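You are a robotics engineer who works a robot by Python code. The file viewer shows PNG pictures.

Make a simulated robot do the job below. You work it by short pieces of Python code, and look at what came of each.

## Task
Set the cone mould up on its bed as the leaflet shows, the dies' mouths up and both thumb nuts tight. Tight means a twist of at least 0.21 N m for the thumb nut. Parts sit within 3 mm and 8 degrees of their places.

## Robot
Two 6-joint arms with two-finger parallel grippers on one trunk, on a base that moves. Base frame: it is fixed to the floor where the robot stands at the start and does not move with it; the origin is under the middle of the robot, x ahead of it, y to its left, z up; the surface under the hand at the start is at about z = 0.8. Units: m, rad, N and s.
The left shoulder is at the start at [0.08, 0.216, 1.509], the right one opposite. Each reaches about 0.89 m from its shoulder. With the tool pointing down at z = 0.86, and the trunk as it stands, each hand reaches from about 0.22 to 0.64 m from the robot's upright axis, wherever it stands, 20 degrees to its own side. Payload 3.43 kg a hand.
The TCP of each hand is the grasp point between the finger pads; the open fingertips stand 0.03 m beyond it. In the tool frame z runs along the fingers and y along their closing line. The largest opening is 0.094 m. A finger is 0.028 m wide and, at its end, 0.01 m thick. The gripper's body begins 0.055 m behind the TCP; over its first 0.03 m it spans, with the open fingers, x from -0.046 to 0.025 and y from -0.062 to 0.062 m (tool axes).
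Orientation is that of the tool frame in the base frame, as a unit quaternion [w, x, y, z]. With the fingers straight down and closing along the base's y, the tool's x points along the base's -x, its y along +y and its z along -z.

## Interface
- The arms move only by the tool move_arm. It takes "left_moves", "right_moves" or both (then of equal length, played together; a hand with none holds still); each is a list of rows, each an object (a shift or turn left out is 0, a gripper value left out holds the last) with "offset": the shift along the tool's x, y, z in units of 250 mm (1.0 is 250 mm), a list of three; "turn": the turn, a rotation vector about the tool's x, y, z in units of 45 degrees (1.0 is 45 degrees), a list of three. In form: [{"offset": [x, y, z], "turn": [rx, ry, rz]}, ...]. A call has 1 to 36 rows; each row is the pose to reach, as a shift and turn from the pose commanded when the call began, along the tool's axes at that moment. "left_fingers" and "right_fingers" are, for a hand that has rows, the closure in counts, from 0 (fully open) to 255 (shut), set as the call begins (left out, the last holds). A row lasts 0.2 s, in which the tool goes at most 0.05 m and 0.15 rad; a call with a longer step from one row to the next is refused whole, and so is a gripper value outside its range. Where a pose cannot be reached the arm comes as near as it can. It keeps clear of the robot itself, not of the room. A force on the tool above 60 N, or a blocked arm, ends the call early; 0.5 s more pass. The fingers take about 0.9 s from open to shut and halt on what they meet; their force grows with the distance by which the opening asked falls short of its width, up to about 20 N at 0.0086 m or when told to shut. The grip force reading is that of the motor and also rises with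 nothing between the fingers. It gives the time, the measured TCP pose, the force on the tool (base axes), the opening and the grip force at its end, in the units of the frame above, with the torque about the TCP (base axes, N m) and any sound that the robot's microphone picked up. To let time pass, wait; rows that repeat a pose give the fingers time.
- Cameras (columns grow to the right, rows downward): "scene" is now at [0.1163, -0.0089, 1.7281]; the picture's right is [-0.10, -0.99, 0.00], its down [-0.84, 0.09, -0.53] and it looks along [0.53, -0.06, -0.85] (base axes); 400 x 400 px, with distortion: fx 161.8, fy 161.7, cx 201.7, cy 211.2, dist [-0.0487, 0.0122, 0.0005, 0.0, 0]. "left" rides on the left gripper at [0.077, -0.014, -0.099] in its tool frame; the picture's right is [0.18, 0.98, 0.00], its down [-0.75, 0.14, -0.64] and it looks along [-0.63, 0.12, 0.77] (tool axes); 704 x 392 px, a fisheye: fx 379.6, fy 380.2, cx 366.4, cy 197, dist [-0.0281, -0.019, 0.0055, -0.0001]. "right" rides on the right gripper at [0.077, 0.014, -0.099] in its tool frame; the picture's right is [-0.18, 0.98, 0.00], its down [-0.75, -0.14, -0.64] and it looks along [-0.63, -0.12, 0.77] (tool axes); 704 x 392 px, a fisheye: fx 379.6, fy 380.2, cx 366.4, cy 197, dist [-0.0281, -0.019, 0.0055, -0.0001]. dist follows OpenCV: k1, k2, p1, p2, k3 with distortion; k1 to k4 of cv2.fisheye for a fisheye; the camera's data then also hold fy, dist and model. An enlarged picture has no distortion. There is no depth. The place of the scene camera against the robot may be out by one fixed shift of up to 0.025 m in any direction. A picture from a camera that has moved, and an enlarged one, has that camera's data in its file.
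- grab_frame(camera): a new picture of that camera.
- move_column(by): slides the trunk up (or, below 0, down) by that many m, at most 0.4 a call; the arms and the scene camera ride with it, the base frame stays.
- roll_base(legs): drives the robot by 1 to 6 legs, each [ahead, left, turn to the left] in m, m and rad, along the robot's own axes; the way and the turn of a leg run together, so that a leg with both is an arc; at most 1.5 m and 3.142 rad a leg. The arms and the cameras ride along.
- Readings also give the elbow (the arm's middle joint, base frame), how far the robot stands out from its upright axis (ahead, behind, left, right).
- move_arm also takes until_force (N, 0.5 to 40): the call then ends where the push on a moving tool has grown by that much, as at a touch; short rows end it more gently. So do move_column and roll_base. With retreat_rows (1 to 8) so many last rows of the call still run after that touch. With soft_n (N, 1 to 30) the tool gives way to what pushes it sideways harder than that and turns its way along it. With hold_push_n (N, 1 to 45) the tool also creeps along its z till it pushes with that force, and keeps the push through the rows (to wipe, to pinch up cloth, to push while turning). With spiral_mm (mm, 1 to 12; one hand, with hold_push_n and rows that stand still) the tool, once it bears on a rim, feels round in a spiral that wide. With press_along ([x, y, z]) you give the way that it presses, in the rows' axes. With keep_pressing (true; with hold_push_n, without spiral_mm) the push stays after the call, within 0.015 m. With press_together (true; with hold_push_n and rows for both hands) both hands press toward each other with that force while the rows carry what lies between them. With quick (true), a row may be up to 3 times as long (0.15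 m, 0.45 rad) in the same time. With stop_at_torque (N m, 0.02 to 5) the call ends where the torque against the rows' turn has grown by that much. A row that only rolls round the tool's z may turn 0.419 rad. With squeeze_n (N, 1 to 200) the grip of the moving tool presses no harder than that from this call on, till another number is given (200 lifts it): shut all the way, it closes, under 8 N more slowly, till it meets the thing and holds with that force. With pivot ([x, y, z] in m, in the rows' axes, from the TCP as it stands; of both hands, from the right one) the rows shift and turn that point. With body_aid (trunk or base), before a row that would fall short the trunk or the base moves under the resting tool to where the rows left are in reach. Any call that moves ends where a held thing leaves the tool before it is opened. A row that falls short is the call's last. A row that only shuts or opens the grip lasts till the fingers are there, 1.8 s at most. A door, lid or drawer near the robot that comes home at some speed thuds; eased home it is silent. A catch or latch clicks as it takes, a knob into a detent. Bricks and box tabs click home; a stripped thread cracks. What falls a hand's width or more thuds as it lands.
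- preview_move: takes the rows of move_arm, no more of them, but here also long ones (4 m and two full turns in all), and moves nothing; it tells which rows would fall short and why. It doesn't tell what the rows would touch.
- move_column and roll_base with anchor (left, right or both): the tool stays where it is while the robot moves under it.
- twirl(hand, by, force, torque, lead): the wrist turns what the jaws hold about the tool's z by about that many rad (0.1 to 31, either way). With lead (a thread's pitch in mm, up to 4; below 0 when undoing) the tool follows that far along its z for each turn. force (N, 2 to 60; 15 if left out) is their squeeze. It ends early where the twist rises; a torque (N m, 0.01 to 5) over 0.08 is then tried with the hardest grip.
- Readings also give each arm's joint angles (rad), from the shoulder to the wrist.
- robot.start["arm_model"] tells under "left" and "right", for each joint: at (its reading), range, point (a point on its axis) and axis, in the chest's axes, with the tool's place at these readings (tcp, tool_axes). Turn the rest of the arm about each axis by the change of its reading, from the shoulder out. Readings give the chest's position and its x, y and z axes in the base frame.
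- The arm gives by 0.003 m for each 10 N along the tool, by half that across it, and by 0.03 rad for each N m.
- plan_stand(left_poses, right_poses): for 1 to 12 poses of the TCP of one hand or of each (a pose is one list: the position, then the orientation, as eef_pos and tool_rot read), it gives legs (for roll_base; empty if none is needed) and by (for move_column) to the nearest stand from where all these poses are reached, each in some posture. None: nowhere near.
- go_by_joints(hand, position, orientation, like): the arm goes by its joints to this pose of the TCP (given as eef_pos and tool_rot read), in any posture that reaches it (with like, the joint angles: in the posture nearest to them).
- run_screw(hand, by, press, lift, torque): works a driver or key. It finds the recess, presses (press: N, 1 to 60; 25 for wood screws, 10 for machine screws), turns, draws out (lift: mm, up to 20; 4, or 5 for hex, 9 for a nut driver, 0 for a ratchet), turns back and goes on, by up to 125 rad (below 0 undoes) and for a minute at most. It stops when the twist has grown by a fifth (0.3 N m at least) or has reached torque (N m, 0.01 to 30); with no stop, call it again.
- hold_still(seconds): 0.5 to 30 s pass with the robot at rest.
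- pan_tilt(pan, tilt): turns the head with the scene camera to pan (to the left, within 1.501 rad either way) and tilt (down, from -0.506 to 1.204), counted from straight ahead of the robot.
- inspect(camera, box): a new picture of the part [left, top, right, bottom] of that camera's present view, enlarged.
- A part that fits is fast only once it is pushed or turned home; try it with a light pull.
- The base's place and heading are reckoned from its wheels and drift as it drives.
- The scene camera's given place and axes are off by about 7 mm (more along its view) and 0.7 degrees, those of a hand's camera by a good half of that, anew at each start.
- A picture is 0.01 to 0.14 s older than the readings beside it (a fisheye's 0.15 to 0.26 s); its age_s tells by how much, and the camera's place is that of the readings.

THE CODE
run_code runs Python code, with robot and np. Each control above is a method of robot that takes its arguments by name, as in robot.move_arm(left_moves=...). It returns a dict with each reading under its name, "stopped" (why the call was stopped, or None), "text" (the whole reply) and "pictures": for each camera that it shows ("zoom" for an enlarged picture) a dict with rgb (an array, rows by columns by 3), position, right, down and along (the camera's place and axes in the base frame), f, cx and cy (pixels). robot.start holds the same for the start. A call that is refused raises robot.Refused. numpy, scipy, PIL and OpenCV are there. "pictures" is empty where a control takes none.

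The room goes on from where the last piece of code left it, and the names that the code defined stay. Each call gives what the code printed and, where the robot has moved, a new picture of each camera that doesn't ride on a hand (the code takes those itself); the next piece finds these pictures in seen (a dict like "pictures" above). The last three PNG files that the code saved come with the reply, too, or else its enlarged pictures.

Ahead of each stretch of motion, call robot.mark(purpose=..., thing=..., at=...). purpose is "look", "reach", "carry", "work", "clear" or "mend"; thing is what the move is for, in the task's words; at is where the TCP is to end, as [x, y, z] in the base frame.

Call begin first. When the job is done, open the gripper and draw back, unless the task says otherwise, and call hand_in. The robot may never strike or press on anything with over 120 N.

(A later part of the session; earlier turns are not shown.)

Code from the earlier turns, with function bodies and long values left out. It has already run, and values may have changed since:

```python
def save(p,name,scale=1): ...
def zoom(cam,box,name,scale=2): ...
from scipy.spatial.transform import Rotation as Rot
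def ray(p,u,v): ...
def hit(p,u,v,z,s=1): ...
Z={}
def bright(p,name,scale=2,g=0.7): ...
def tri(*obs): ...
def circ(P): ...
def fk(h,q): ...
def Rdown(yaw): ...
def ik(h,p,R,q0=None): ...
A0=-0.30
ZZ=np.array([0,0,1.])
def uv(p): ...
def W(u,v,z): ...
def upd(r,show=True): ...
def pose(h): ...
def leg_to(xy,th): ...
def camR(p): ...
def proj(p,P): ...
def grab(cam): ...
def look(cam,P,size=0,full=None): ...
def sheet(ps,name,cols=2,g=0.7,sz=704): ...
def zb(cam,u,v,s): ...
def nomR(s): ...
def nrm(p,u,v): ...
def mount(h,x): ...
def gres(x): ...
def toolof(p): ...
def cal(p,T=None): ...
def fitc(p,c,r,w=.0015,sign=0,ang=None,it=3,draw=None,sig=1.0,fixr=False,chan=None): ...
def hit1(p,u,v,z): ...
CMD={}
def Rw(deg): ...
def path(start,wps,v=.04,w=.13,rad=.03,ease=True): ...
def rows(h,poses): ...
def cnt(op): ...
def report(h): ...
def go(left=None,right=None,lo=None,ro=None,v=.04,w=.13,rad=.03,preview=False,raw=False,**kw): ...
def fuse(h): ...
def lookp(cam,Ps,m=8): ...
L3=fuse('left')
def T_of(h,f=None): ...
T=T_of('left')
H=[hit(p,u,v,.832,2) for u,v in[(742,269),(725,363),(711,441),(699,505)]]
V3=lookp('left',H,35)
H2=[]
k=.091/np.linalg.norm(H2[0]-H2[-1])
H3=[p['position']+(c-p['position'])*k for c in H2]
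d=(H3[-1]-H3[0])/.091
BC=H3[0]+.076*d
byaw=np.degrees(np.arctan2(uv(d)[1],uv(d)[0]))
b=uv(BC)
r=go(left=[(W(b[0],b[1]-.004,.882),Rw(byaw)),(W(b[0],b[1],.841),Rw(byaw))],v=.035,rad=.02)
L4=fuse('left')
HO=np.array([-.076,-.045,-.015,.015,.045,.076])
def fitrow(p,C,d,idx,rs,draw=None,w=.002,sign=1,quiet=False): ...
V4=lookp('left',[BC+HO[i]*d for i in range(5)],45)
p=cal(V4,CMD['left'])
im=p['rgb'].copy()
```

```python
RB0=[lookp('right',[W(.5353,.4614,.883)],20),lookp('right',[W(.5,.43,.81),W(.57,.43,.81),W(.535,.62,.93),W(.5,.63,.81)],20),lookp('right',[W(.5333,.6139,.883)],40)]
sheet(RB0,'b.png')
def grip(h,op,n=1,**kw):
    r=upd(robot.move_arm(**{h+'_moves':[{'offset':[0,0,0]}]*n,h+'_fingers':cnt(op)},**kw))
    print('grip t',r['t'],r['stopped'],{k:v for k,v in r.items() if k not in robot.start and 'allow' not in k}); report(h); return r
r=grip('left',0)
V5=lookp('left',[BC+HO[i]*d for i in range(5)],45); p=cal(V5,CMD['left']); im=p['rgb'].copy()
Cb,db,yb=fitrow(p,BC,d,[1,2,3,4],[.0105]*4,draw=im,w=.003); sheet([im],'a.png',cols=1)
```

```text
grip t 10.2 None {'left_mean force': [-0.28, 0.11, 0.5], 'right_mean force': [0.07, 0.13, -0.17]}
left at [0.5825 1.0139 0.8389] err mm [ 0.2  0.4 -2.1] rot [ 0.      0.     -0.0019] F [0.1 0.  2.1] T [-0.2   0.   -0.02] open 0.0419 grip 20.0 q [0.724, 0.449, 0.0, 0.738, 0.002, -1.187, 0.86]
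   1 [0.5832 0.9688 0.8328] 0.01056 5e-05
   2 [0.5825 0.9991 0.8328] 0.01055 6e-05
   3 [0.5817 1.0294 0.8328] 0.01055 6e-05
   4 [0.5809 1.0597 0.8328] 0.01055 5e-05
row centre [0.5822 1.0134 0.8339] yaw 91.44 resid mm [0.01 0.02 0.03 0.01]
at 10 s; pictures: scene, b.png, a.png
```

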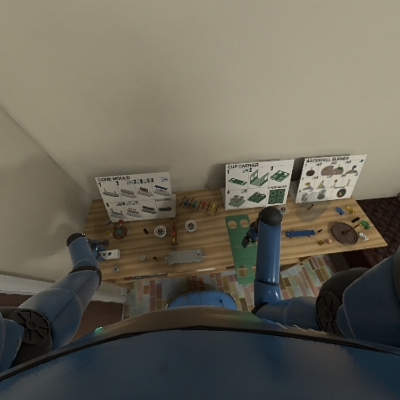

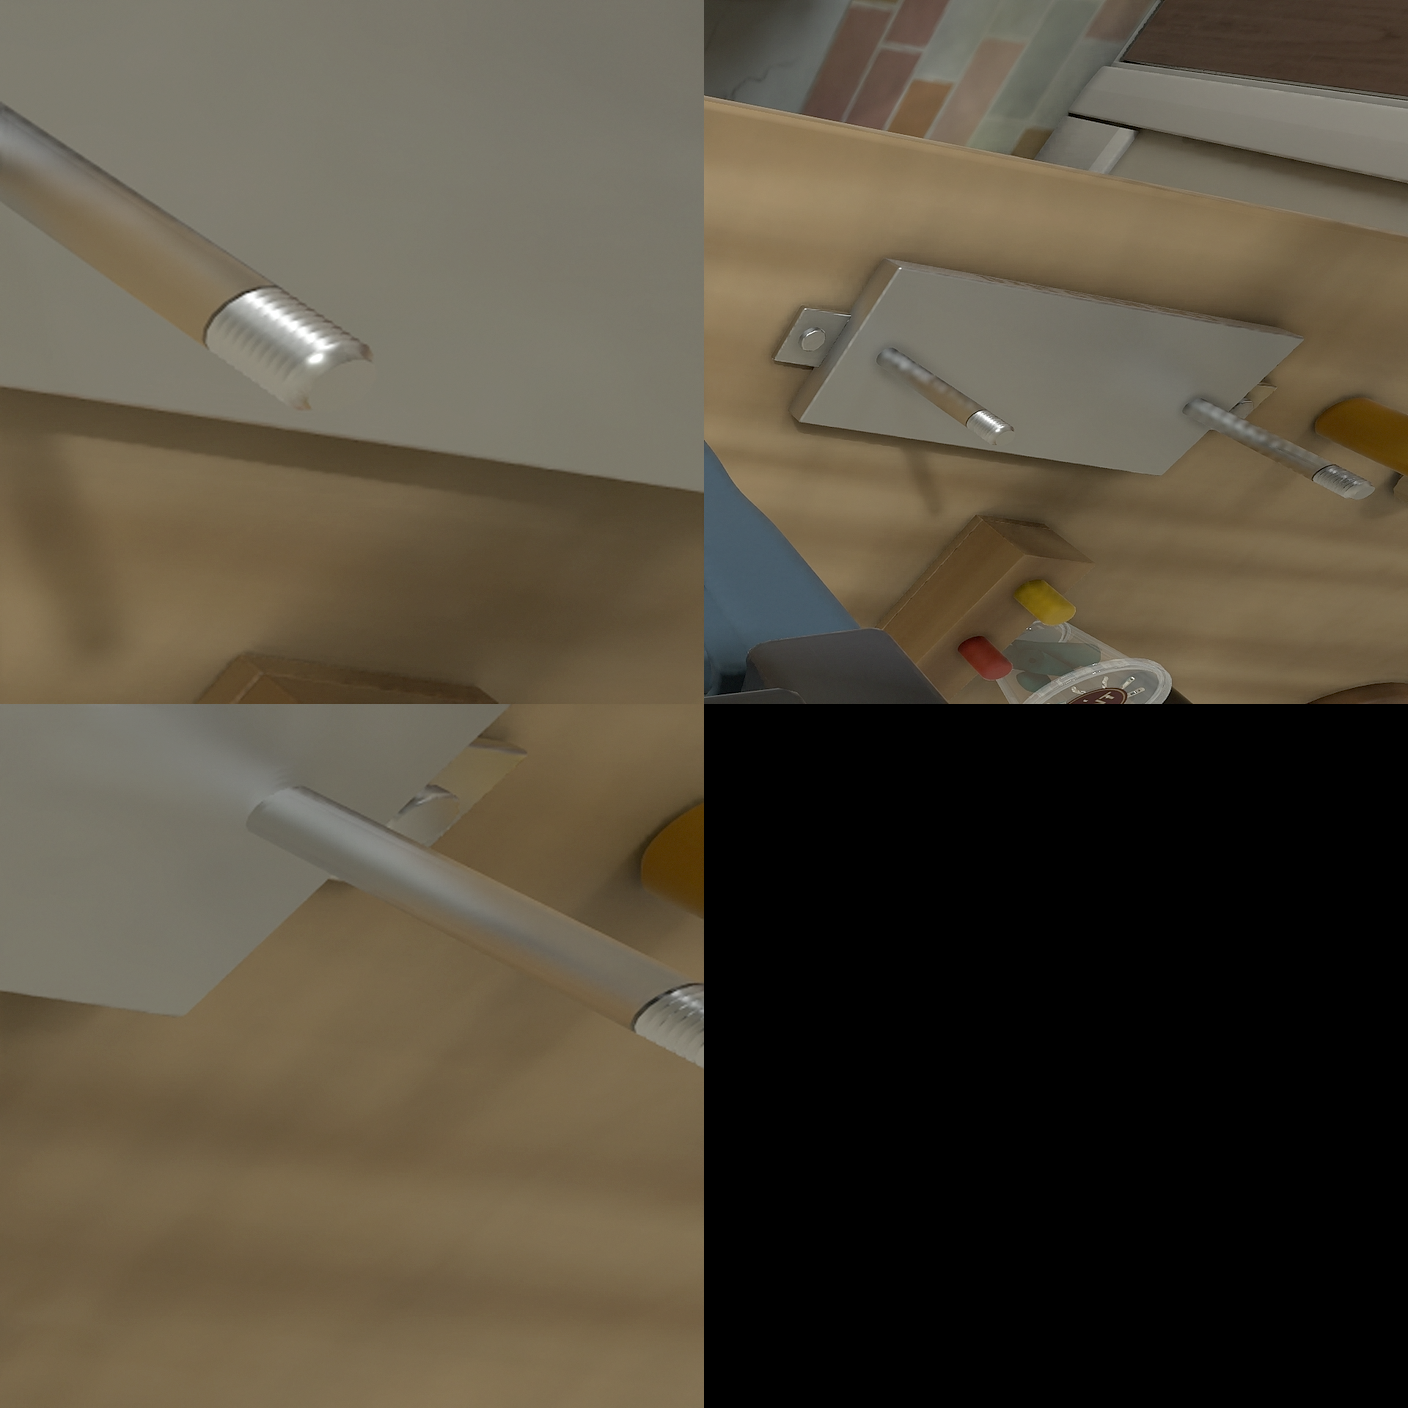

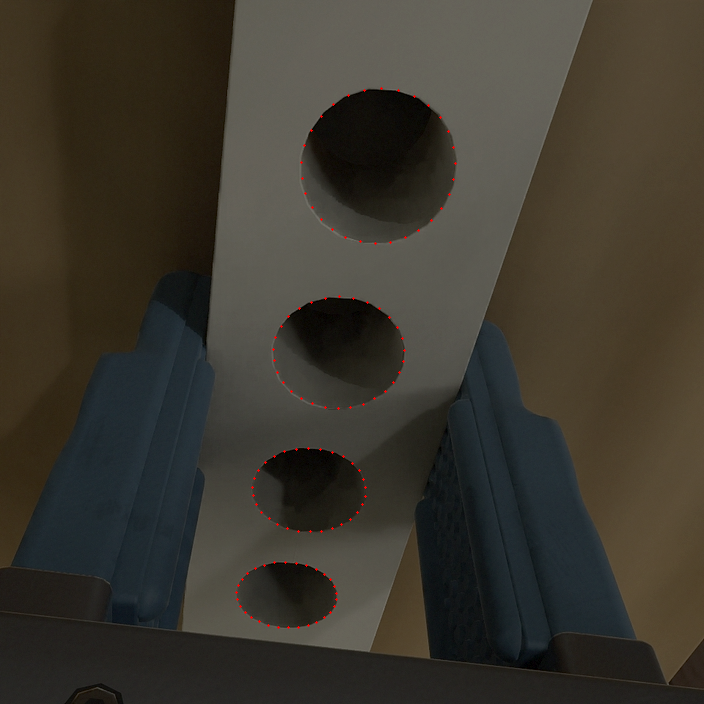

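```python
def path(start,wps,v=.04,w=.13,rad=.03,ease=True):
    pts=[start]+list(wps); P=[];Q=[]; M=40
    for (p0,R0),(p1,R1) in zip(pts[:-1],pts[1:]):
        rv=Rot.from_matrix(R0.T@R1).as_rotvec(); n=max(int(M*max(np.linalg.norm(p1-p0)/v,np.linalg.norm(rv)/w)),2)
        for t in np.arange(n)/n: P.append(p0+(p1-p0)*t); Q.append(R0@Rot.from_rotvec(rv*t).as_matrix())
    P.append(pts[-1][0]); Q.append(pts[-1][1]); P=np.array(P); N=len(P); k=int(M*rad/v)
    Ps=np.array([P[i-min(k,i,N-1-i):i+min(k,i,N-1-i)+1].mean(0) for i in range(N)])
    L=(N-1)/M; wt=np.array([.5]+[1]*int(np.ceil(max(L-1.2,0)))+[.5,.2,0.]) if L>1 else np.array([.75,.25,0])
    s=np.cumsum(wt)/wt.sum()*(N-1)
    return [(Ps[int(round(i))],Q[int(round(i))]) for i in s]
robot.mark(purpose='carry',thing='mould block',at=W(.5343,.538,.85).tolist())
r=go(left=[(W(b[0],b[1],.885),Rw(byaw)),(W(.56,.82,.945),Rw(91)),(W(.5343,.56,.947),Rw(90.74)),(W(.5343,.538,.934),Rw(90.74))],rad=.025)
L6=fuse('left'); bright(L6,'b.png')
C0=W(.5343,.538,.927); d0=Rot.from_euler('z',A0+np.radians(90.74)).apply([1,0,0])
V6=[lookp('left',[C0+HO[i]*d0 for i in range(5)],45)]
p=robot.inspect(camera='left',box=[290,0,480,10])['pictures']['zoom']; p['cam']='left'; V6.append(p)
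V6+=[lookp('right',[W(.5353,.4614,.883),W(.5353,.4614,.93)],25),lookp('right',[W(.5,.43,.81),W(.57,.43,.81),W(.535,.62,.93),W(.5,.63,.81)],20)]
sheet(V6,'a.png')
```

```text
rows 17 t 13.8 stopped None chest z 1.5075 {"left joints allow a turn about the tool's z of": [5.061, -0.873]}
left at [0.5356 0.5373 0.9319] err mm [ 1.3 -0.7 -2.1] rot [-0.0016  0.0012  0.0005] F [ 0.   0.3 -2.6] T [ 0.02 -0.04  0.03] open 0.0419 grip 20.3 q [-0.496, -0.037, 0.0, 1.696, 0.002, -1.66, 2.073]
left cam-derived err mm [ 1.3 -0.4 -2.4] rot [-0.0013  0.0011 -0.0003]
at 14 s; pictures: scene, b.png, a.png
```

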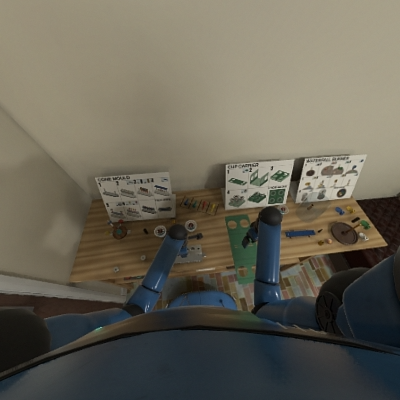

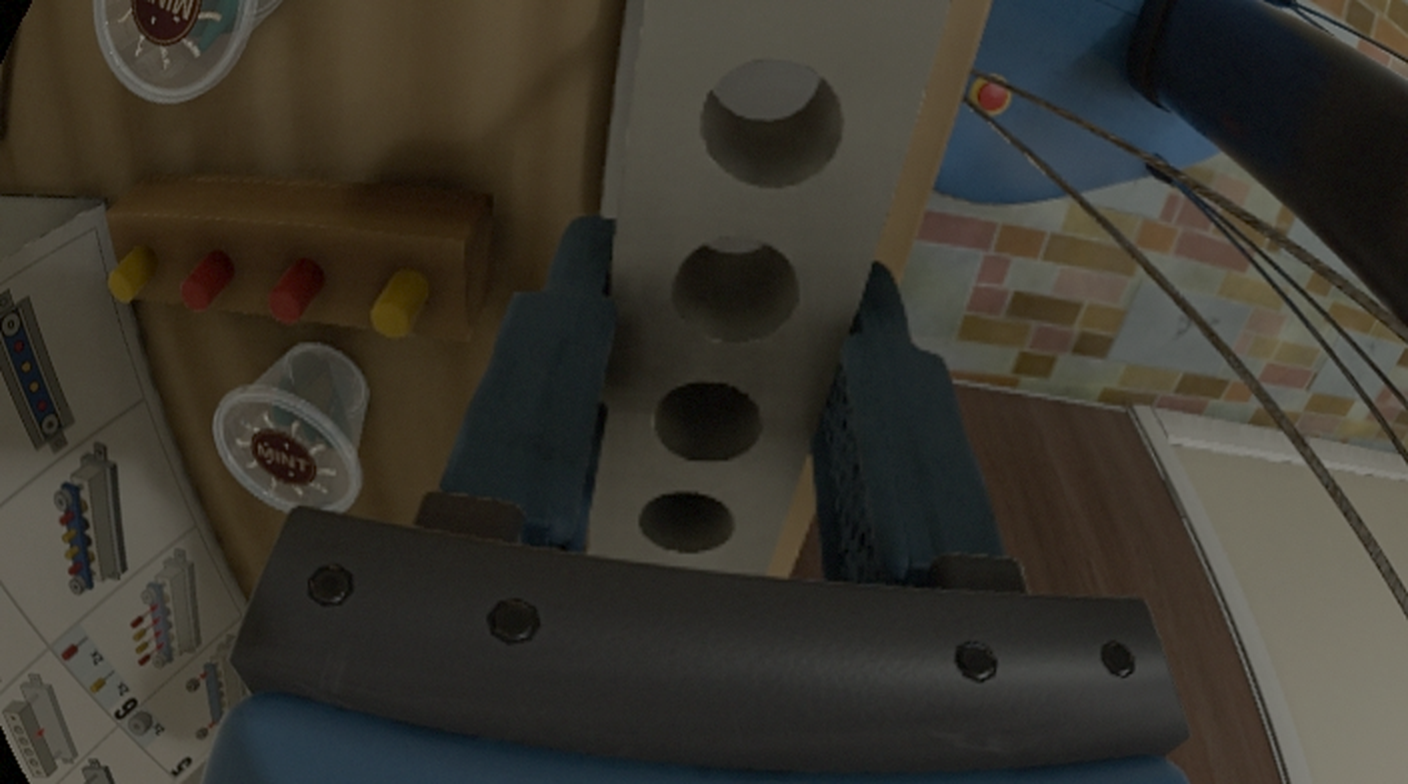

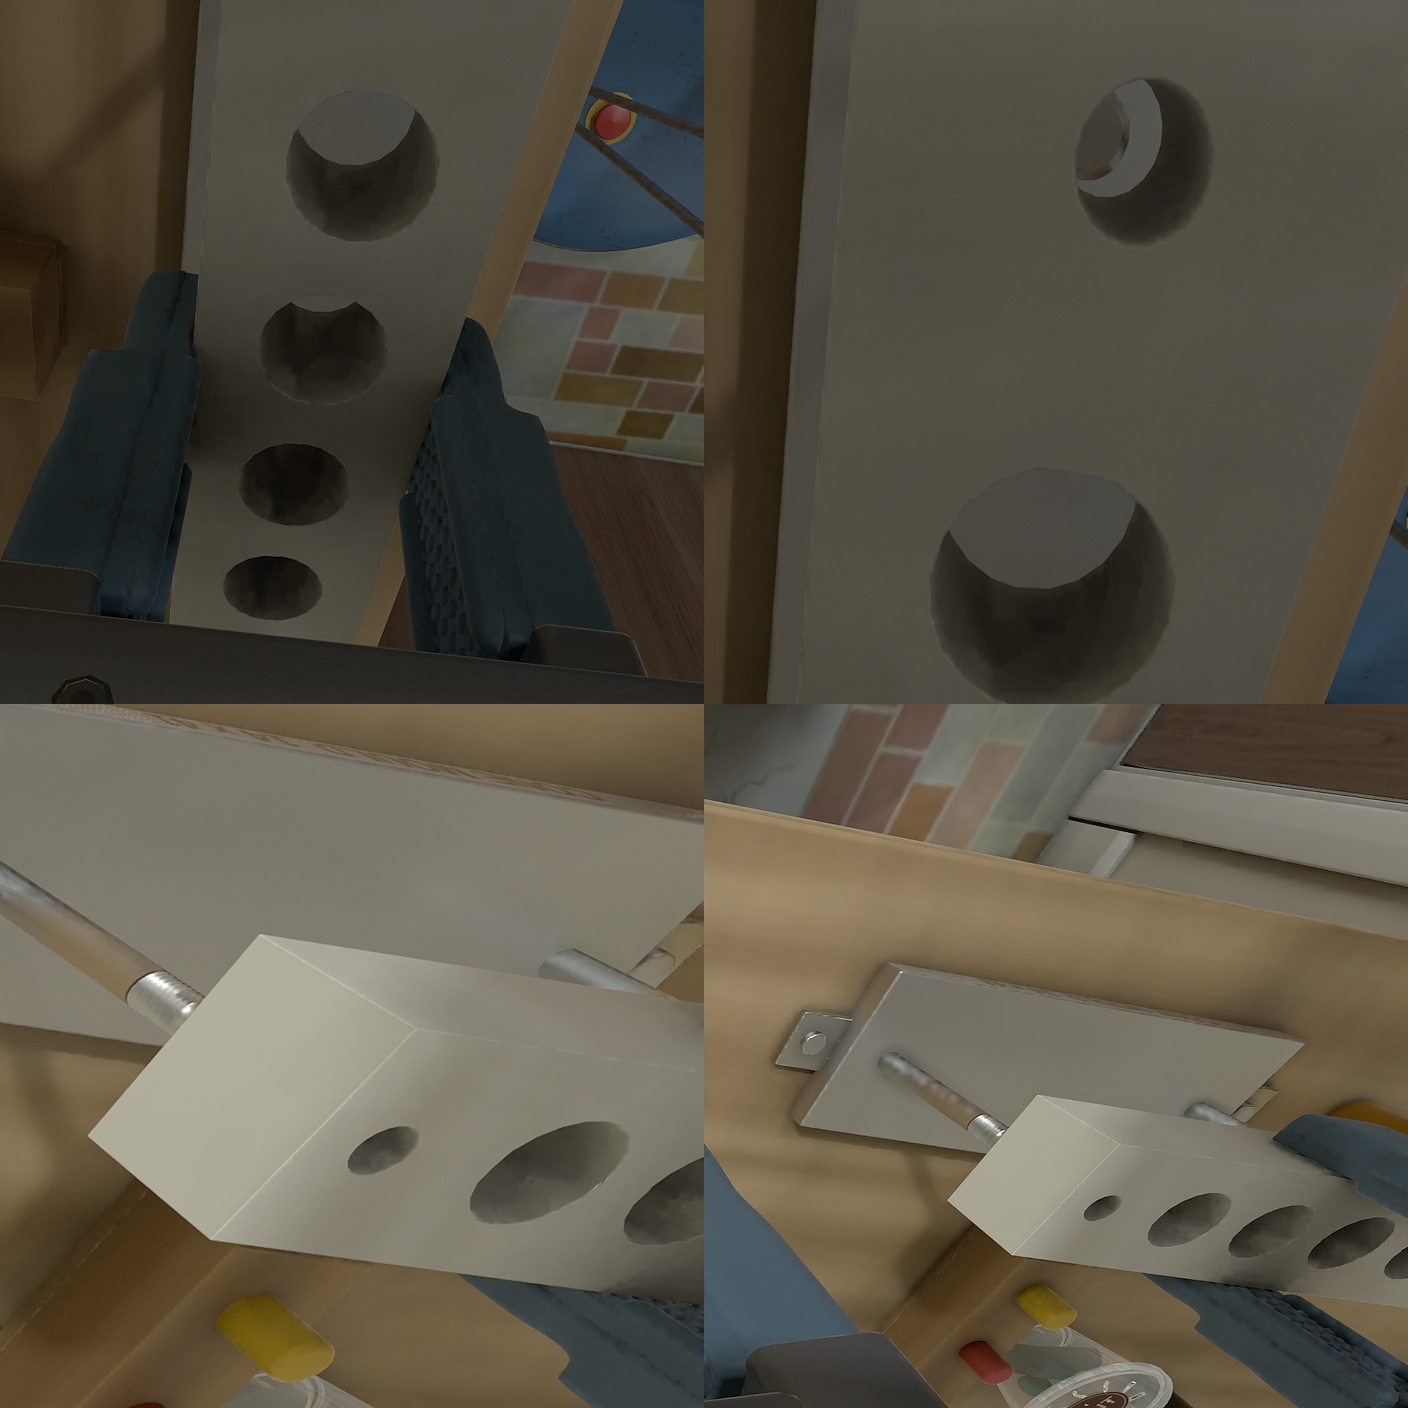

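```python
p=cal(V6[0],CMD['left']); im0=p['rgb'].copy()
Cb,db,yb=fitrow(p,C0,d0,[1,2,3,4],[.0105]*4,draw=im0,w=.0015,sign=0)
p1=cal(V6[1],CMD['left']); im1=p1['rgb'].copy()
h0,rr,e=fitc(p1,Cb+HO[0]*db,.0048,w=.001,sign=1,ang=np.arange(60,260,3),draw=im1); print('hole0 top',uv(h0),rr,e,'pred',uv(Cb+HO[0]*db))
hb,rr,e=fitc(p1,h0-ZZ*.03,.0048,w=.001,sign=-1,ang=np.arange(80,240,3),draw=im1); print('hole0 bottom',uv(hb),rr,e)
hb,rr,e=fitc(p1,Cb+HO[1]*db-ZZ*.03,.0105,w=.0015,sign=-1,ang=np.arange(30,160,3),draw=im1); print('hole1 bottom',uv(hb),rr,e,'top',uv(Cb+HO[1]*db))
sp=[(412,88),(422,110),(426,130),(420,155),(404,176),(384,181)]
c,rr,e=circ([uv(hit1(p1,u,v,.883)) for u,v in sp]); print('stud',c,rr,e)
sc,rr,e=fitc(p1,W(*c,.883),.004,w=.0006,sign=1,ang=np.arange(90,230,3),draw=im1,fixr=True); print('stud',uv(sc),rr,e)
print('bed edge',[uv(hit1(p1,111,0,.813)),uv(hit1(p1,63,700,.813)),uv(hit1(p,198,0,.813)),uv(hit1(p,182,265,.813))])
# right camera
q=cal(RB0[1],CMD['right'])
for z in(.81,.813): print(z,[uv(hit1(q,u-704,v,z)) for u,v in[(900,266),(1304,338),(1163,473),(803,422)]])
for z in(.882,.885): print('tips',z,uv(hit1(q,1004-704,437,z)),uv(hit1(cal(RB0[0],CMD['right']),343,385,z)),uv(hit1(q,1363-704,491,z)))
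q=cal(V6[3],CMD['right']); im2=q['rgb'].copy()
Hs=[hit1(q,u-704,v-704,.926) for u,v in[(1102,1208),(1190,1219),(1271,1231),(1351,1242)]]; dd=(Hs[3]-Hs[0])/.091
fitrow(q,Hs[0]+.076*dd,dd,[0,1,2,3],[.0048,.0105,.0105,.0105],draw=im2,w=.0015)
sheet([im0,im1,im2],'a.png')
```

```text
1 [0.535  0.4928 0.927 ] 0.01046 6e-05
   2 [0.5346 0.5228 0.927 ] 0.01038 9e-05
   3 [0.5342 0.5528 0.927 ] 0.01043 7e-05
   4 [0.5337 0.5827 0.927 ] 0.01045 6e-05
row centre [0.5344 0.5379 0.9269] yaw 90.83 resid mm [0.02 0.02 0.05 0.03]
hole0 top [0.5355 0.4619 0.9269] 0.00483 3e-05 pred [0.5355 0.4619 0.9269]
hole0 bottom [0.5356 0.4619 0.8969] 0.00469 1e-05
hole1 bottom [0.5351 0.4924 0.8969] 0.01031 3e-05 top [0.535  0.4929 0.9269]
stud [0.5363 0.4627] 0.00407 9e-05
stud [0.5363 0.4626 0.883 ] 0.004 3e-05
bed edge [array([0.571 , 0.4587, 0.813 ]), array([0.5695, 0.561 , 0.813 ]), array([0.5708, 0.4983, 0.813 ]), array([0.5691, 0.571 , 0.813 ])]
0.81 [array([0.5034, 0.4486, 0.81  ]), array([0.5018, 0.6399, 0.81  ]), array([0.5702, 0.6408, 0.81  ]), array([0.5736, 0.4514, 0.81  ])]
0.813 [array([0.5029, 0.4461, 0.813 ]), array([0.5013, 0.6355, 0.813 ]), array([0.569 , 0.6365, 0.813 ]), array([0.5724, 0.4489, 0.813 ])]
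tips 0.882 [0.5379 0.466  0.882 ] [0.5381 0.4669 0.882 ] [0.536  0.6188 0.882 ]
tips 0.885 [0.5367 0.4626 0.885 ] [0.5369 0.4634 0.885 ] [0.5349 0.6134 0.885 ]
   0 [0.5372 0.4637 0.926 ] 0.00476 9e-05
   1 [0.5367 0.4948 0.926 ] 0.01046 0.00012
   2 [0.5365 0.5249 0.926 ] 0.01026 0.00016
   3 [0.536  0.5553 0.926 ] 0.01044 0.00012
row centre [0.5357 0.5381 0.9271] yaw 90.74 resid mm [0.07 0.06 0.15 0.11]
at 14 s; pictures: a.png
```

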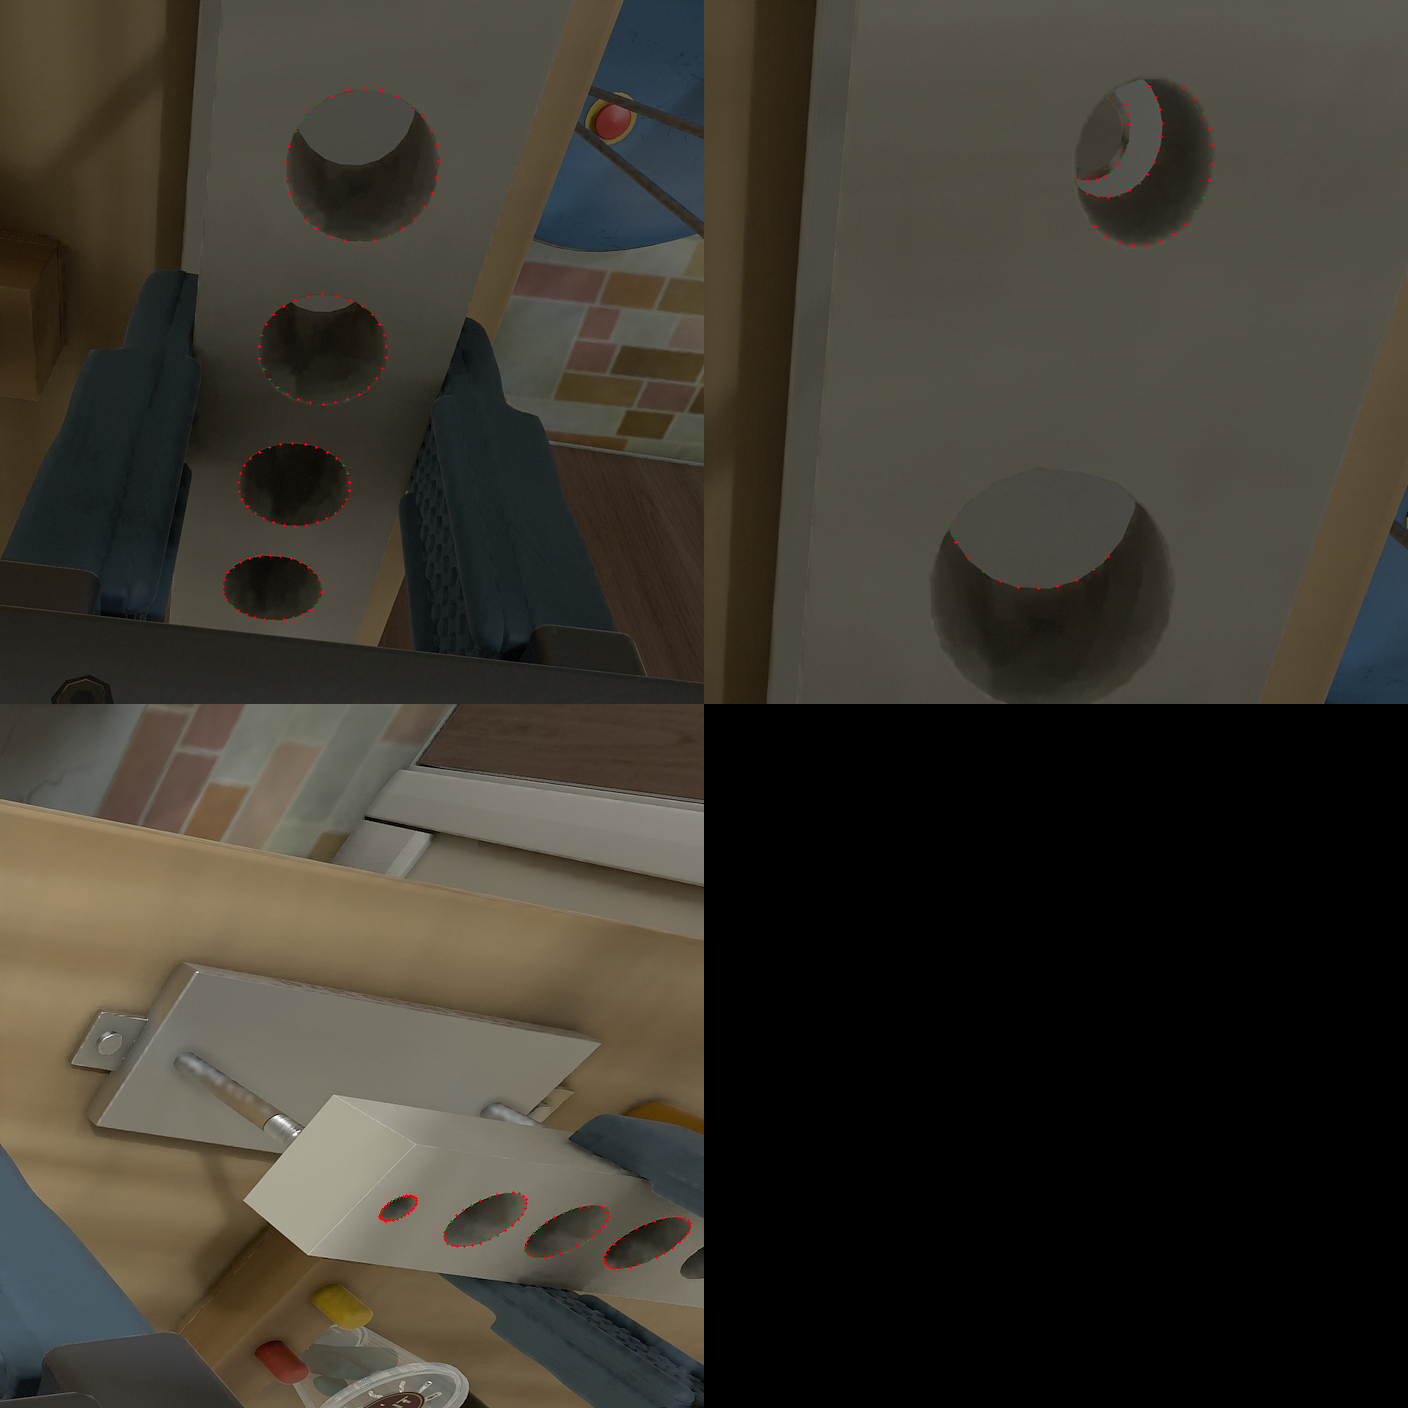

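```python
def line(h,pts,step=.01):
    out=[]; p0,R0=CMD[h]
    for p1,R1 in pts:
        n=max(int(np.ceil(np.linalg.norm(p1-p0)/step)),1); rv=Rot.from_matrix(R0.T@R1).as_rotvec()
        out+=[(p0+(p1-p0)*t,R0@Rot.from_rotvec(rv*t).as_matrix()) for t in np.arange(1,n+1)/n]; p0,R0=p1,R1
    return out
r=go(left=line('left',[(W(.5350,.5387,.928),Rw(90.74)),(W(.5350,.5387,.848),Rw(90.74))]),raw=True,until_force=6)
print(r['text'])
V7=[lookp('left',[W(.535,.5387,.927)+HO[i]*d0 for i in range(5)],45)]
p=robot.inspect(camera='left',box=[290,0,480,10])['pictures']['zoom']; p['cam']='left'; V7.append(p)
V7+=[lookp('right',[W(.5353,.4514,.81),W(.5353,.4614,.86)],25),lookp('right',[W(.5,.43,.81),W(.57,.43,.81),W(.535,.62,.93),W(.5,.63,.81)],20)]
sheet(V7,'a.png')
```

```text
rows 10 t 15.1 stopped stopped in row 3 (left hand): the force on the tool changed by as much as was asked; the commanded pose now lies on the row's line, as far along as the tool got chest z 1.5075 {"left joints allow a turn about the tool's z of": [5.061, -0.873], 'stopped in row 3 (left hand)': "the force on the tool changed by as much as was asked; the commanded pose now lies on the row's line, as far along as the tool got"}
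left at [0.5365 0.5371 0.922 ] err mm [ 1.5 -1.6 74. ] rot [-0.0032  0.0024  0.0005] F [ 0.3  0.5 -1.5] T [ 0.13 -0.02 -0.03] open 0.0419 grip 20.4 q [-0.492, -0.035, 0.0, 1.665, 0.003, -1.628, 2.07]
t: 15.1
left_eef_pos: [0.6713, 0.3546, 0.922]
left_tool_rot: [-0.002, -0.599, 0.801, 0.0]
left_contact_force: [0.4, 0.4, -1.5]
left_torque: [0.12, -0.06, -0.03]
left_opening: 0.0419
left_grip_force: 20.4
left_joint angles: [-0.492, -0.035, 0.0, 1.665, 0.003, -1.628, 2.07]
left_elbow: [0.4441, 0.5824, 1.1444]
right_eef_pos: [0.5572, 0.0368, 1.0241]
right_tool_rot: [-0.002, -0.025, 1.0, -0.001]
right_contact_force: [0.5, 0.9, -0.1]
right_torque: [-0.04, -0.03, -0.03]
right_opening: 0.094
right_grip_force: 0.1
right_joint angles: [0.234, -0.14, 0.0, 2.096, -0.003, -1.957, -0.578]
right_elbow: [0.2925, 0.1914, 1.1459]
left joints allow a turn about the tool's z of: [5.061, -0.873]
trunk travel left (down, up): [-0.84, 0.0]
robot x, y, heading: [0.2884, 0.4177, -0.3]
stands out: [0.435, 0.383, 0.369, 0.375]
chest position: [0.2903, 0.4155, 1.5075]
chest axes: [[0.9572, -0.2896, -0.0008], [0.2896, 0.9572, 0.0001], [0.0007, -0.0003, 1.0]]
head pan, tilt: [-0.105, 1.014]
stopped in row 3 (left hand): the force on the tool changed by as much as was asked; the commanded pose now lies on the row's line, as far along as the tool got
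at 15 s; pictures: scene, a.png
```

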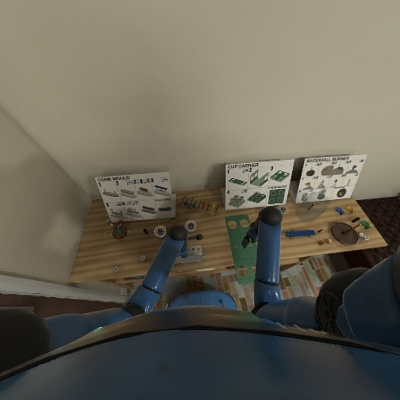

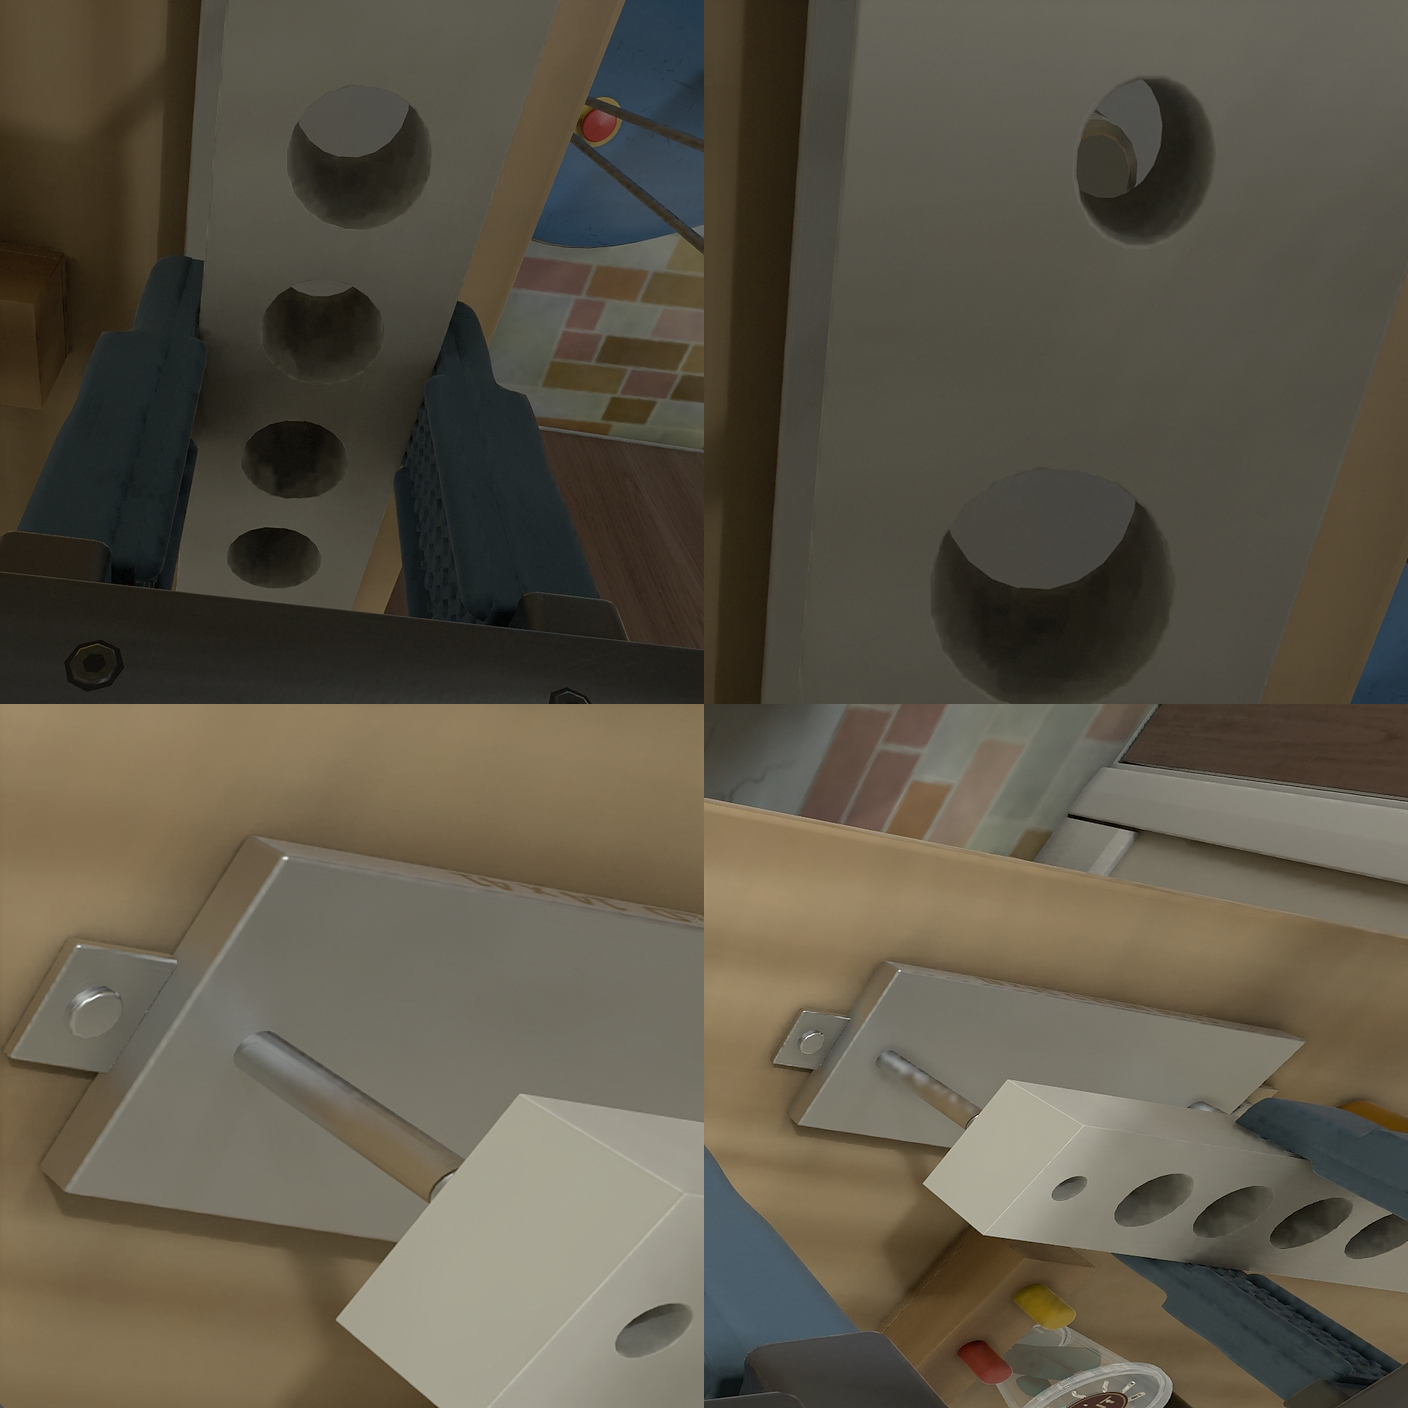

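```python
CMD['left']=(W(.5350,.5387,.9238),Rw(90.74)); fuse('left')
def topview(cam='left',box=[290,0,480,10]):
    p=robot.inspect(camera=cam,box=box)['pictures']['zoom']; p['cam']=cam; return p
V8=topview(); p1=cal(V8,CMD['left']); im1=p1['rgb'].copy(); print(V8['age_s'])
Cb=CMD['left'][0]-ZZ*.0071
h0,rr,e=fitc(p1,Cb+HO[0]*db,.0048,w=.001,sign=1,ang=np.arange(60,260,3),draw=im1); print('hole0 top',uv(h0),rr,e)
sp=[(384,121),(400,119),(415,128),(426,146),(432,170),(431,188)]
c,rr,e=circ([uv(hit1(p1,u,v,.884)) for u,v in sp]); print('stud',c,rr,e)
sc,rr,e=fitc(p1,W(*c,.884),.004,w=.0006,sign=1,ang=np.arange(170,290,3),draw=im1,fixr=True); print('stud',uv(sc),rr,e)
print('bed edge',[uv(hit1(p1,104,0,.813)),uv(hit1(p1,57,700,.813))])
sheet([im1,V7[1]],'a.png')
```

```text
left cam-derived err mm [ 1.2 -1.  -0.5] rot [-0.0033  0.0005 -0.0006]
0.211
hole0 top [0.5361 0.4625 0.9167] 0.00486 2e-05
stud [0.5368 0.466 ] 0.00414 8e-05
stud [0.5367 0.4658 0.884 ] 0.004 2e-05
bed edge [array([0.5715, 0.4595, 0.813 ]), array([0.5702, 0.5571, 0.813 ])]
at 15 s; pictures: a.png
```

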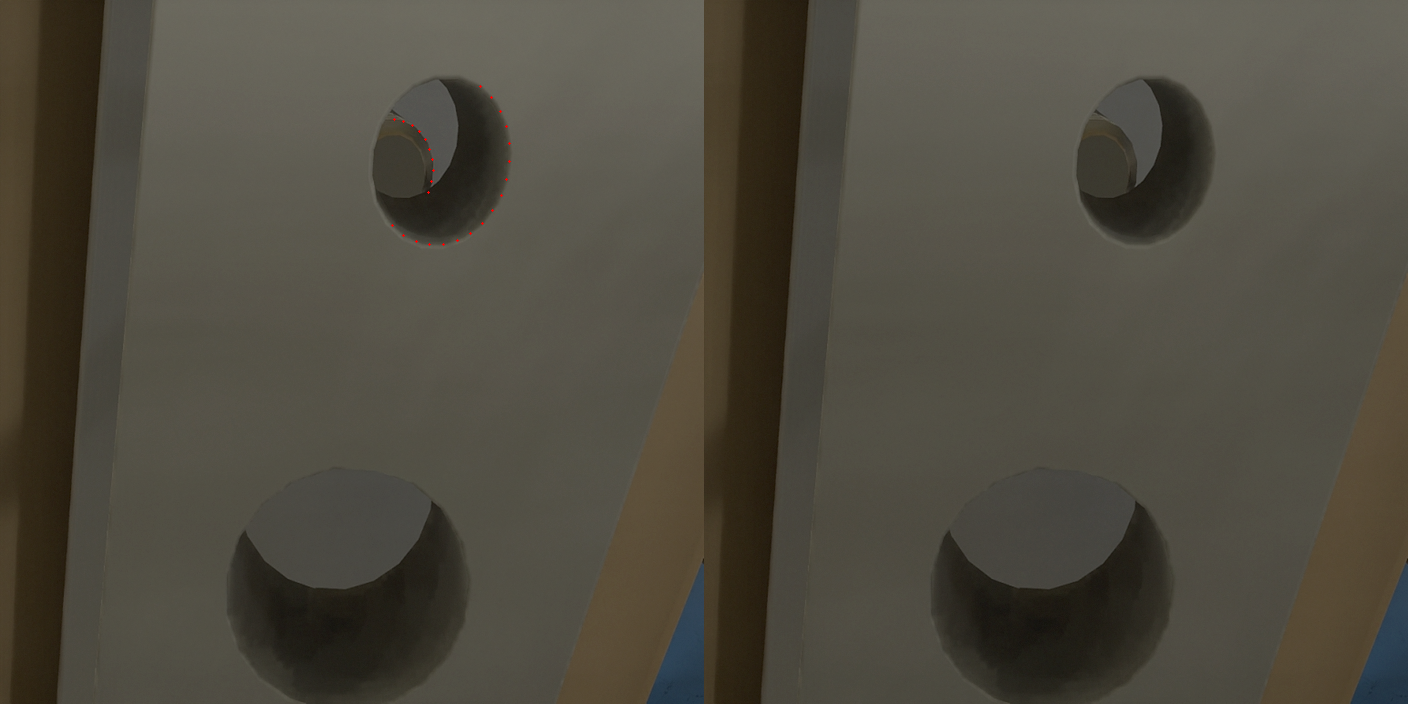

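```python
def path(start,wps,v=.04,w=.13,rad=.03,ease=True):
    pts=[start]+list(wps); P=[];Q=[]; M=60
    for (p0,R0),(p1,R1) in zip(pts[:-1],pts[1:]):
        rv=Rot.from_matrix(R0.T@R1).as_rotvec(); n=max(int(M*max(np.linalg.norm(p1-p0)/v,np.linalg.norm(rv)/w)),2)
        for t in np.arange(n)/n: P.append(p0+(p1-p0)*t); Q.append(R0@Rot.from_rotvec(rv*t).as_matrix())
    P.append(pts[-1][0]); Q.append(pts[-1][1]); P=np.array(P); N=len(P); k=int(M*rad/v)
    Ps=np.array([P[i-min(k,i,N-1-i):i+min(k,i,N-1-i)+1].mean(0) for i in range(N)])
    L=(N-1)/M; wt=np.array(([.5]+[1]*int(np.ceil(max(L-1.2,0)))+[.55,.15] if L>1 else [.75,.25])+[0]*SETTLE)
    s=np.cumsum(wt)/wt.sum()*(N-1)
    return [(Ps[int(round(i))],Q[int(round(i))]) for i in s]
SETTLE=2
def sink(h,pts,f,step=.01,**kw):
    """guarded straight moves; keeps the commanded pose right after a stop"""
    dz=pose(h)[0][2]-CMD[h][0][2]; ps=line(h,pts,step); z0=CMD[h]
    r=go(**{h:ps},raw=True,until_force=f,**kw)
    if r['stopped']:
        z=pose(h)[0][2]-dz; al=[z0]+ps; zs=np.array([p[2] for p,_ in al]); i0=int(zs.argmax()); al=al[i0:]; zs=zs[i0:]
        P=np.array([np.interp(-z,-zs,[p[j] for p,_ in al]) for j in range(3)]); CMD[h]=(P,al[int(abs(zs-z).argmin())][1]); print('cmd now',uv(P))
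    return r
r=sink('left',[(W(.5353,.5400,.9258),Rw(90.74)),(W(.5356,.5421,.9255),Rw(90.74)),(W(.5356,.5421,.848),Rw(90.74))],6)
V7=[lookp('left',[CMD['left'][0]-ZZ*.007+HO[i]*d0 for i in range(5)],45),topview()]
V7+=[lookp('right',[W(.5353,.4514,.81),W(.5353,.4614,.86)],25),lookp('right',[W(.5,.43,.81),W(.57,.43,.81),W(.535,.62,.93),W(.5,.63,.81)],20)]
sheet(V7,'a.png')
```

```text
rows 10 t 19.4 stopped stopped in row 10 (left hand): the force on the tool changed by as much as was asked; the commanded pose now lies on the row's line, as far along as the tool got chest z 1.5075 {"left joints allow a turn about the tool's z of": [5.061, -0.873], 'stopped in row 10 (left hand)': "the force on the tool changed by as much as was asked; the commanded pose now lies on the row's line, as far along as the tool got"}
left at [0.536  0.5415 0.8509] err mm [ 0.4 -0.6  2.9] rot [-0.0032  0.0024  0.0005] F [-0.4  0.6 -1.9] T [-0.   -0.02  0.01] open 0.0419 grip 20.3 q [-0.483, -0.005, 0.0, 1.408, 0.002, -1.401, 2.059]
cmd now [0.5356 0.5421 0.8527]
at 19 s; pictures: scene, a.png
```

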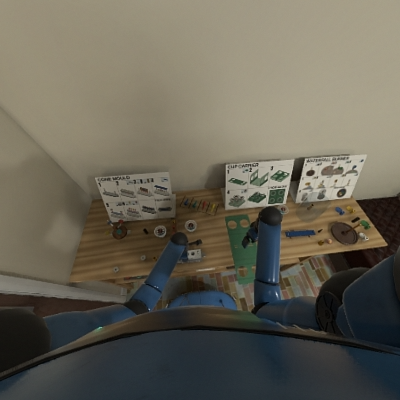

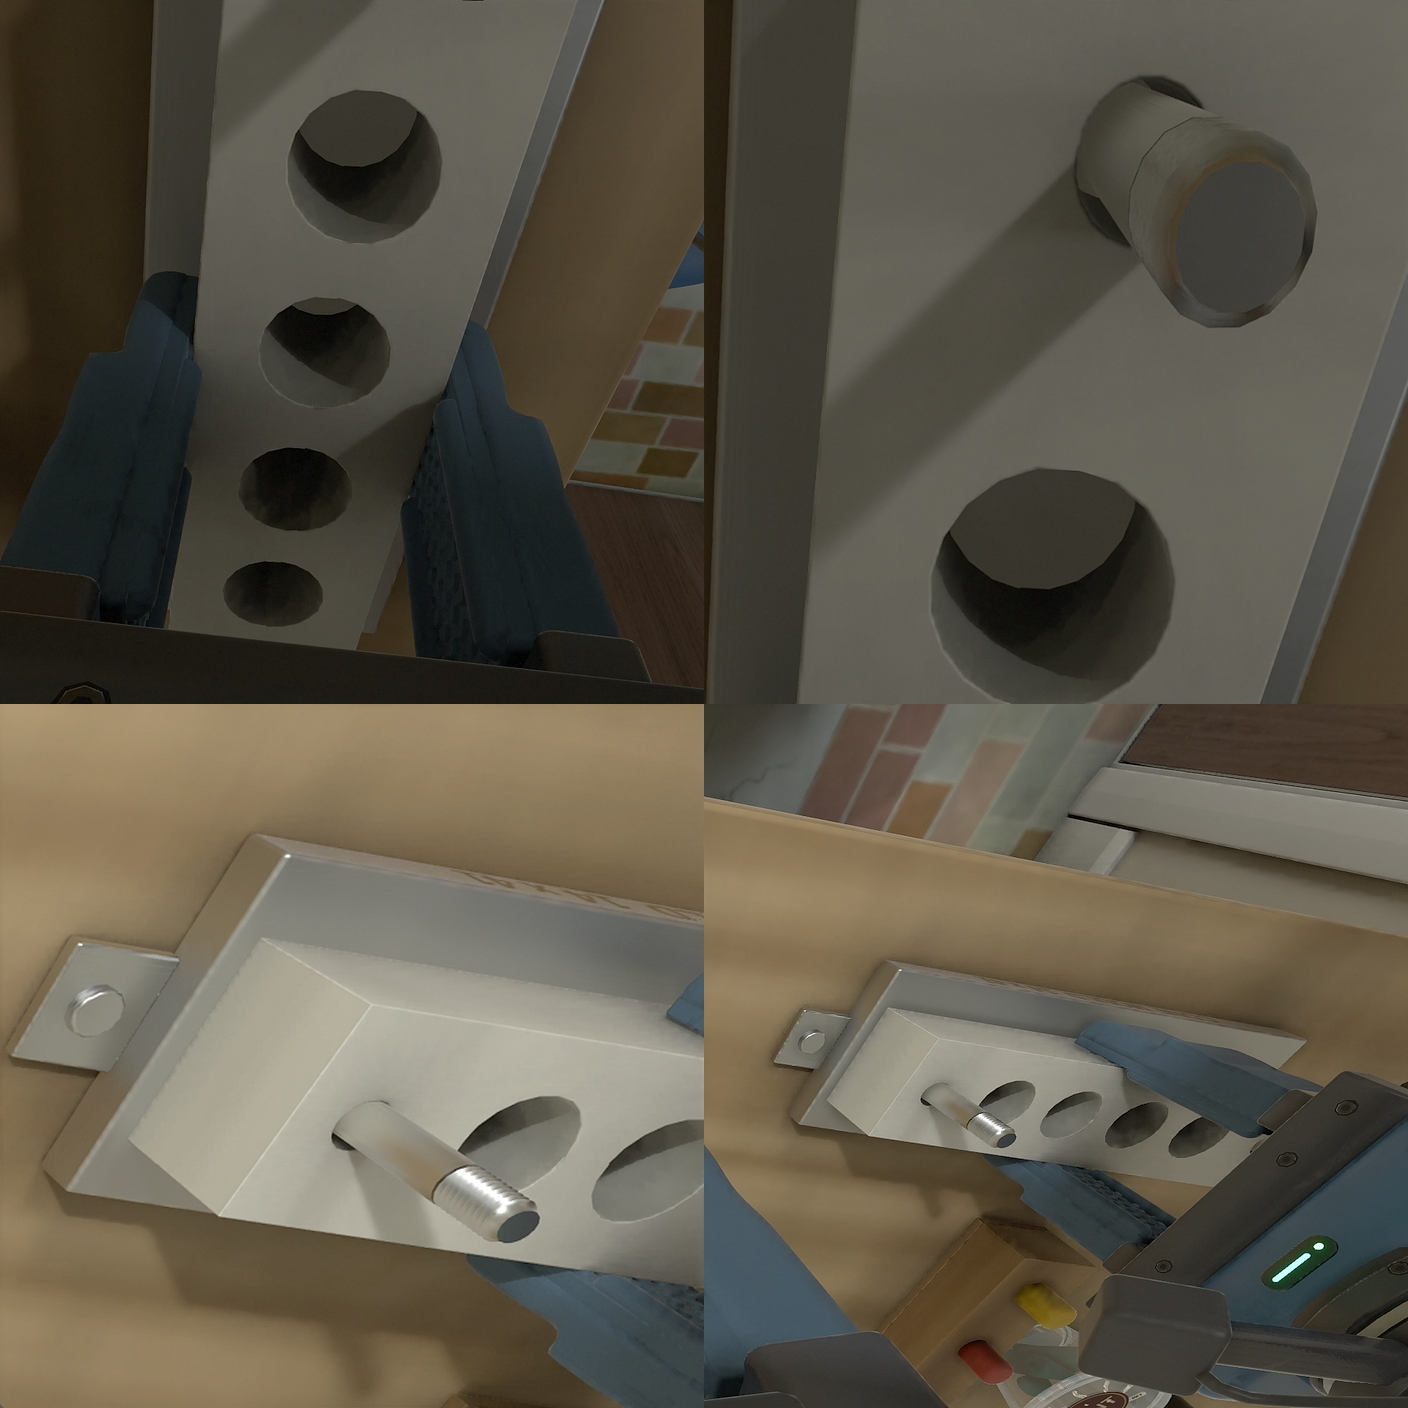

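```python
p=cal(V7[0],CMD['left']); BED,BD,BY=fitrow(p,CMD['left'][0]-ZZ*.007,d0,[1,2,3,4],[.0105]*4,quiet=True)
p1=cal(V7[1],CMD['left']); print('stud top',[ (lambda x:(uv(x[0]),x[1:]))(fitc(p1,hit1(p1,537,237,z),.003,w=.0004)) for z in(.884,.886)])
g=uv(hit(Z['s2'],497,801,.85,3))+[-.009,-.002,0]; print(g)
robot.mark(purpose='clear',thing='mould block',at=W(.535,.58,.895).tolist())
r=grip('left',.056)
robot.mark(purpose='reach',thing='brass die',at=W(g[0],g[1],.866).tolist())
r=go(left=[(W(.5356,.546,.893),Rw(90.74)),(W(.533,.63,.90),Rw(90.74)),(W(g[0],g[1],.892),Rw(90.74))],rad=.025)
V9=[lookp('left',[W(g[0],g[1],.85),W(g[0],g[1],.80)],40),topview(box=[250,0,520,10])]; sheet(V9,'a.png'); L9=fuse('left'); bright(L9,'b.png',1)
```

```text
row centre [0.5357 0.5418 0.8459] yaw 90.79 resid mm [0.05 0.09 0.05 0.02]
stud top [(array([0.5359, 0.4661, 0.884 ]), (0.00318, 8e-05)), (array([0.5363, 0.4659, 0.886 ]), (0.00311, 8e-05))]
[0.529  0.7037 0.85  ]
grip t 20.1 None {'left_mean force': [-0.08, 0.1, -0.25], 'right_mean force': [-0.06, -0.13, 0.33]}
left at [0.5356 0.5415 0.8508] err mm [ 0.  -0.6 -1.9] rot [-0.0032  0.0024  0.0005] F [0.2 0.2 0.2] T [ 0.   -0.01  0.03] open 0.0558 grip 0.0 q [-0.483, -0.003, 0.0, 1.407, 0.003, -1.401, 2.059]
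rows 9 t 22.1 stopped None chest z 1.5083 {'left_mean force': [0.09, 0.65, 0.26], 'right_mean force': [0.03, 0.1, 0.22], "left joints allow a turn about the tool's z of": [4.538, -1.396]}
left at [0.5285 0.7026 0.8905] err mm [-0.5 -1.2 -1.5] rot [0.     0.     0.0005] F [-0.3  0.2  0.1] T [-0.04  0.01  0.  ] open 0.0558 grip 0.0 q [0.005, -0.155, 0.0, 1.689, 0.0, -1.532, 1.573]
left cam-derived err mm [-0.2 -2.  -0.1] rot [ 0.0018 -0.0015  0.0002]
at 22 s; pictures: scene, a.png, b.png
```

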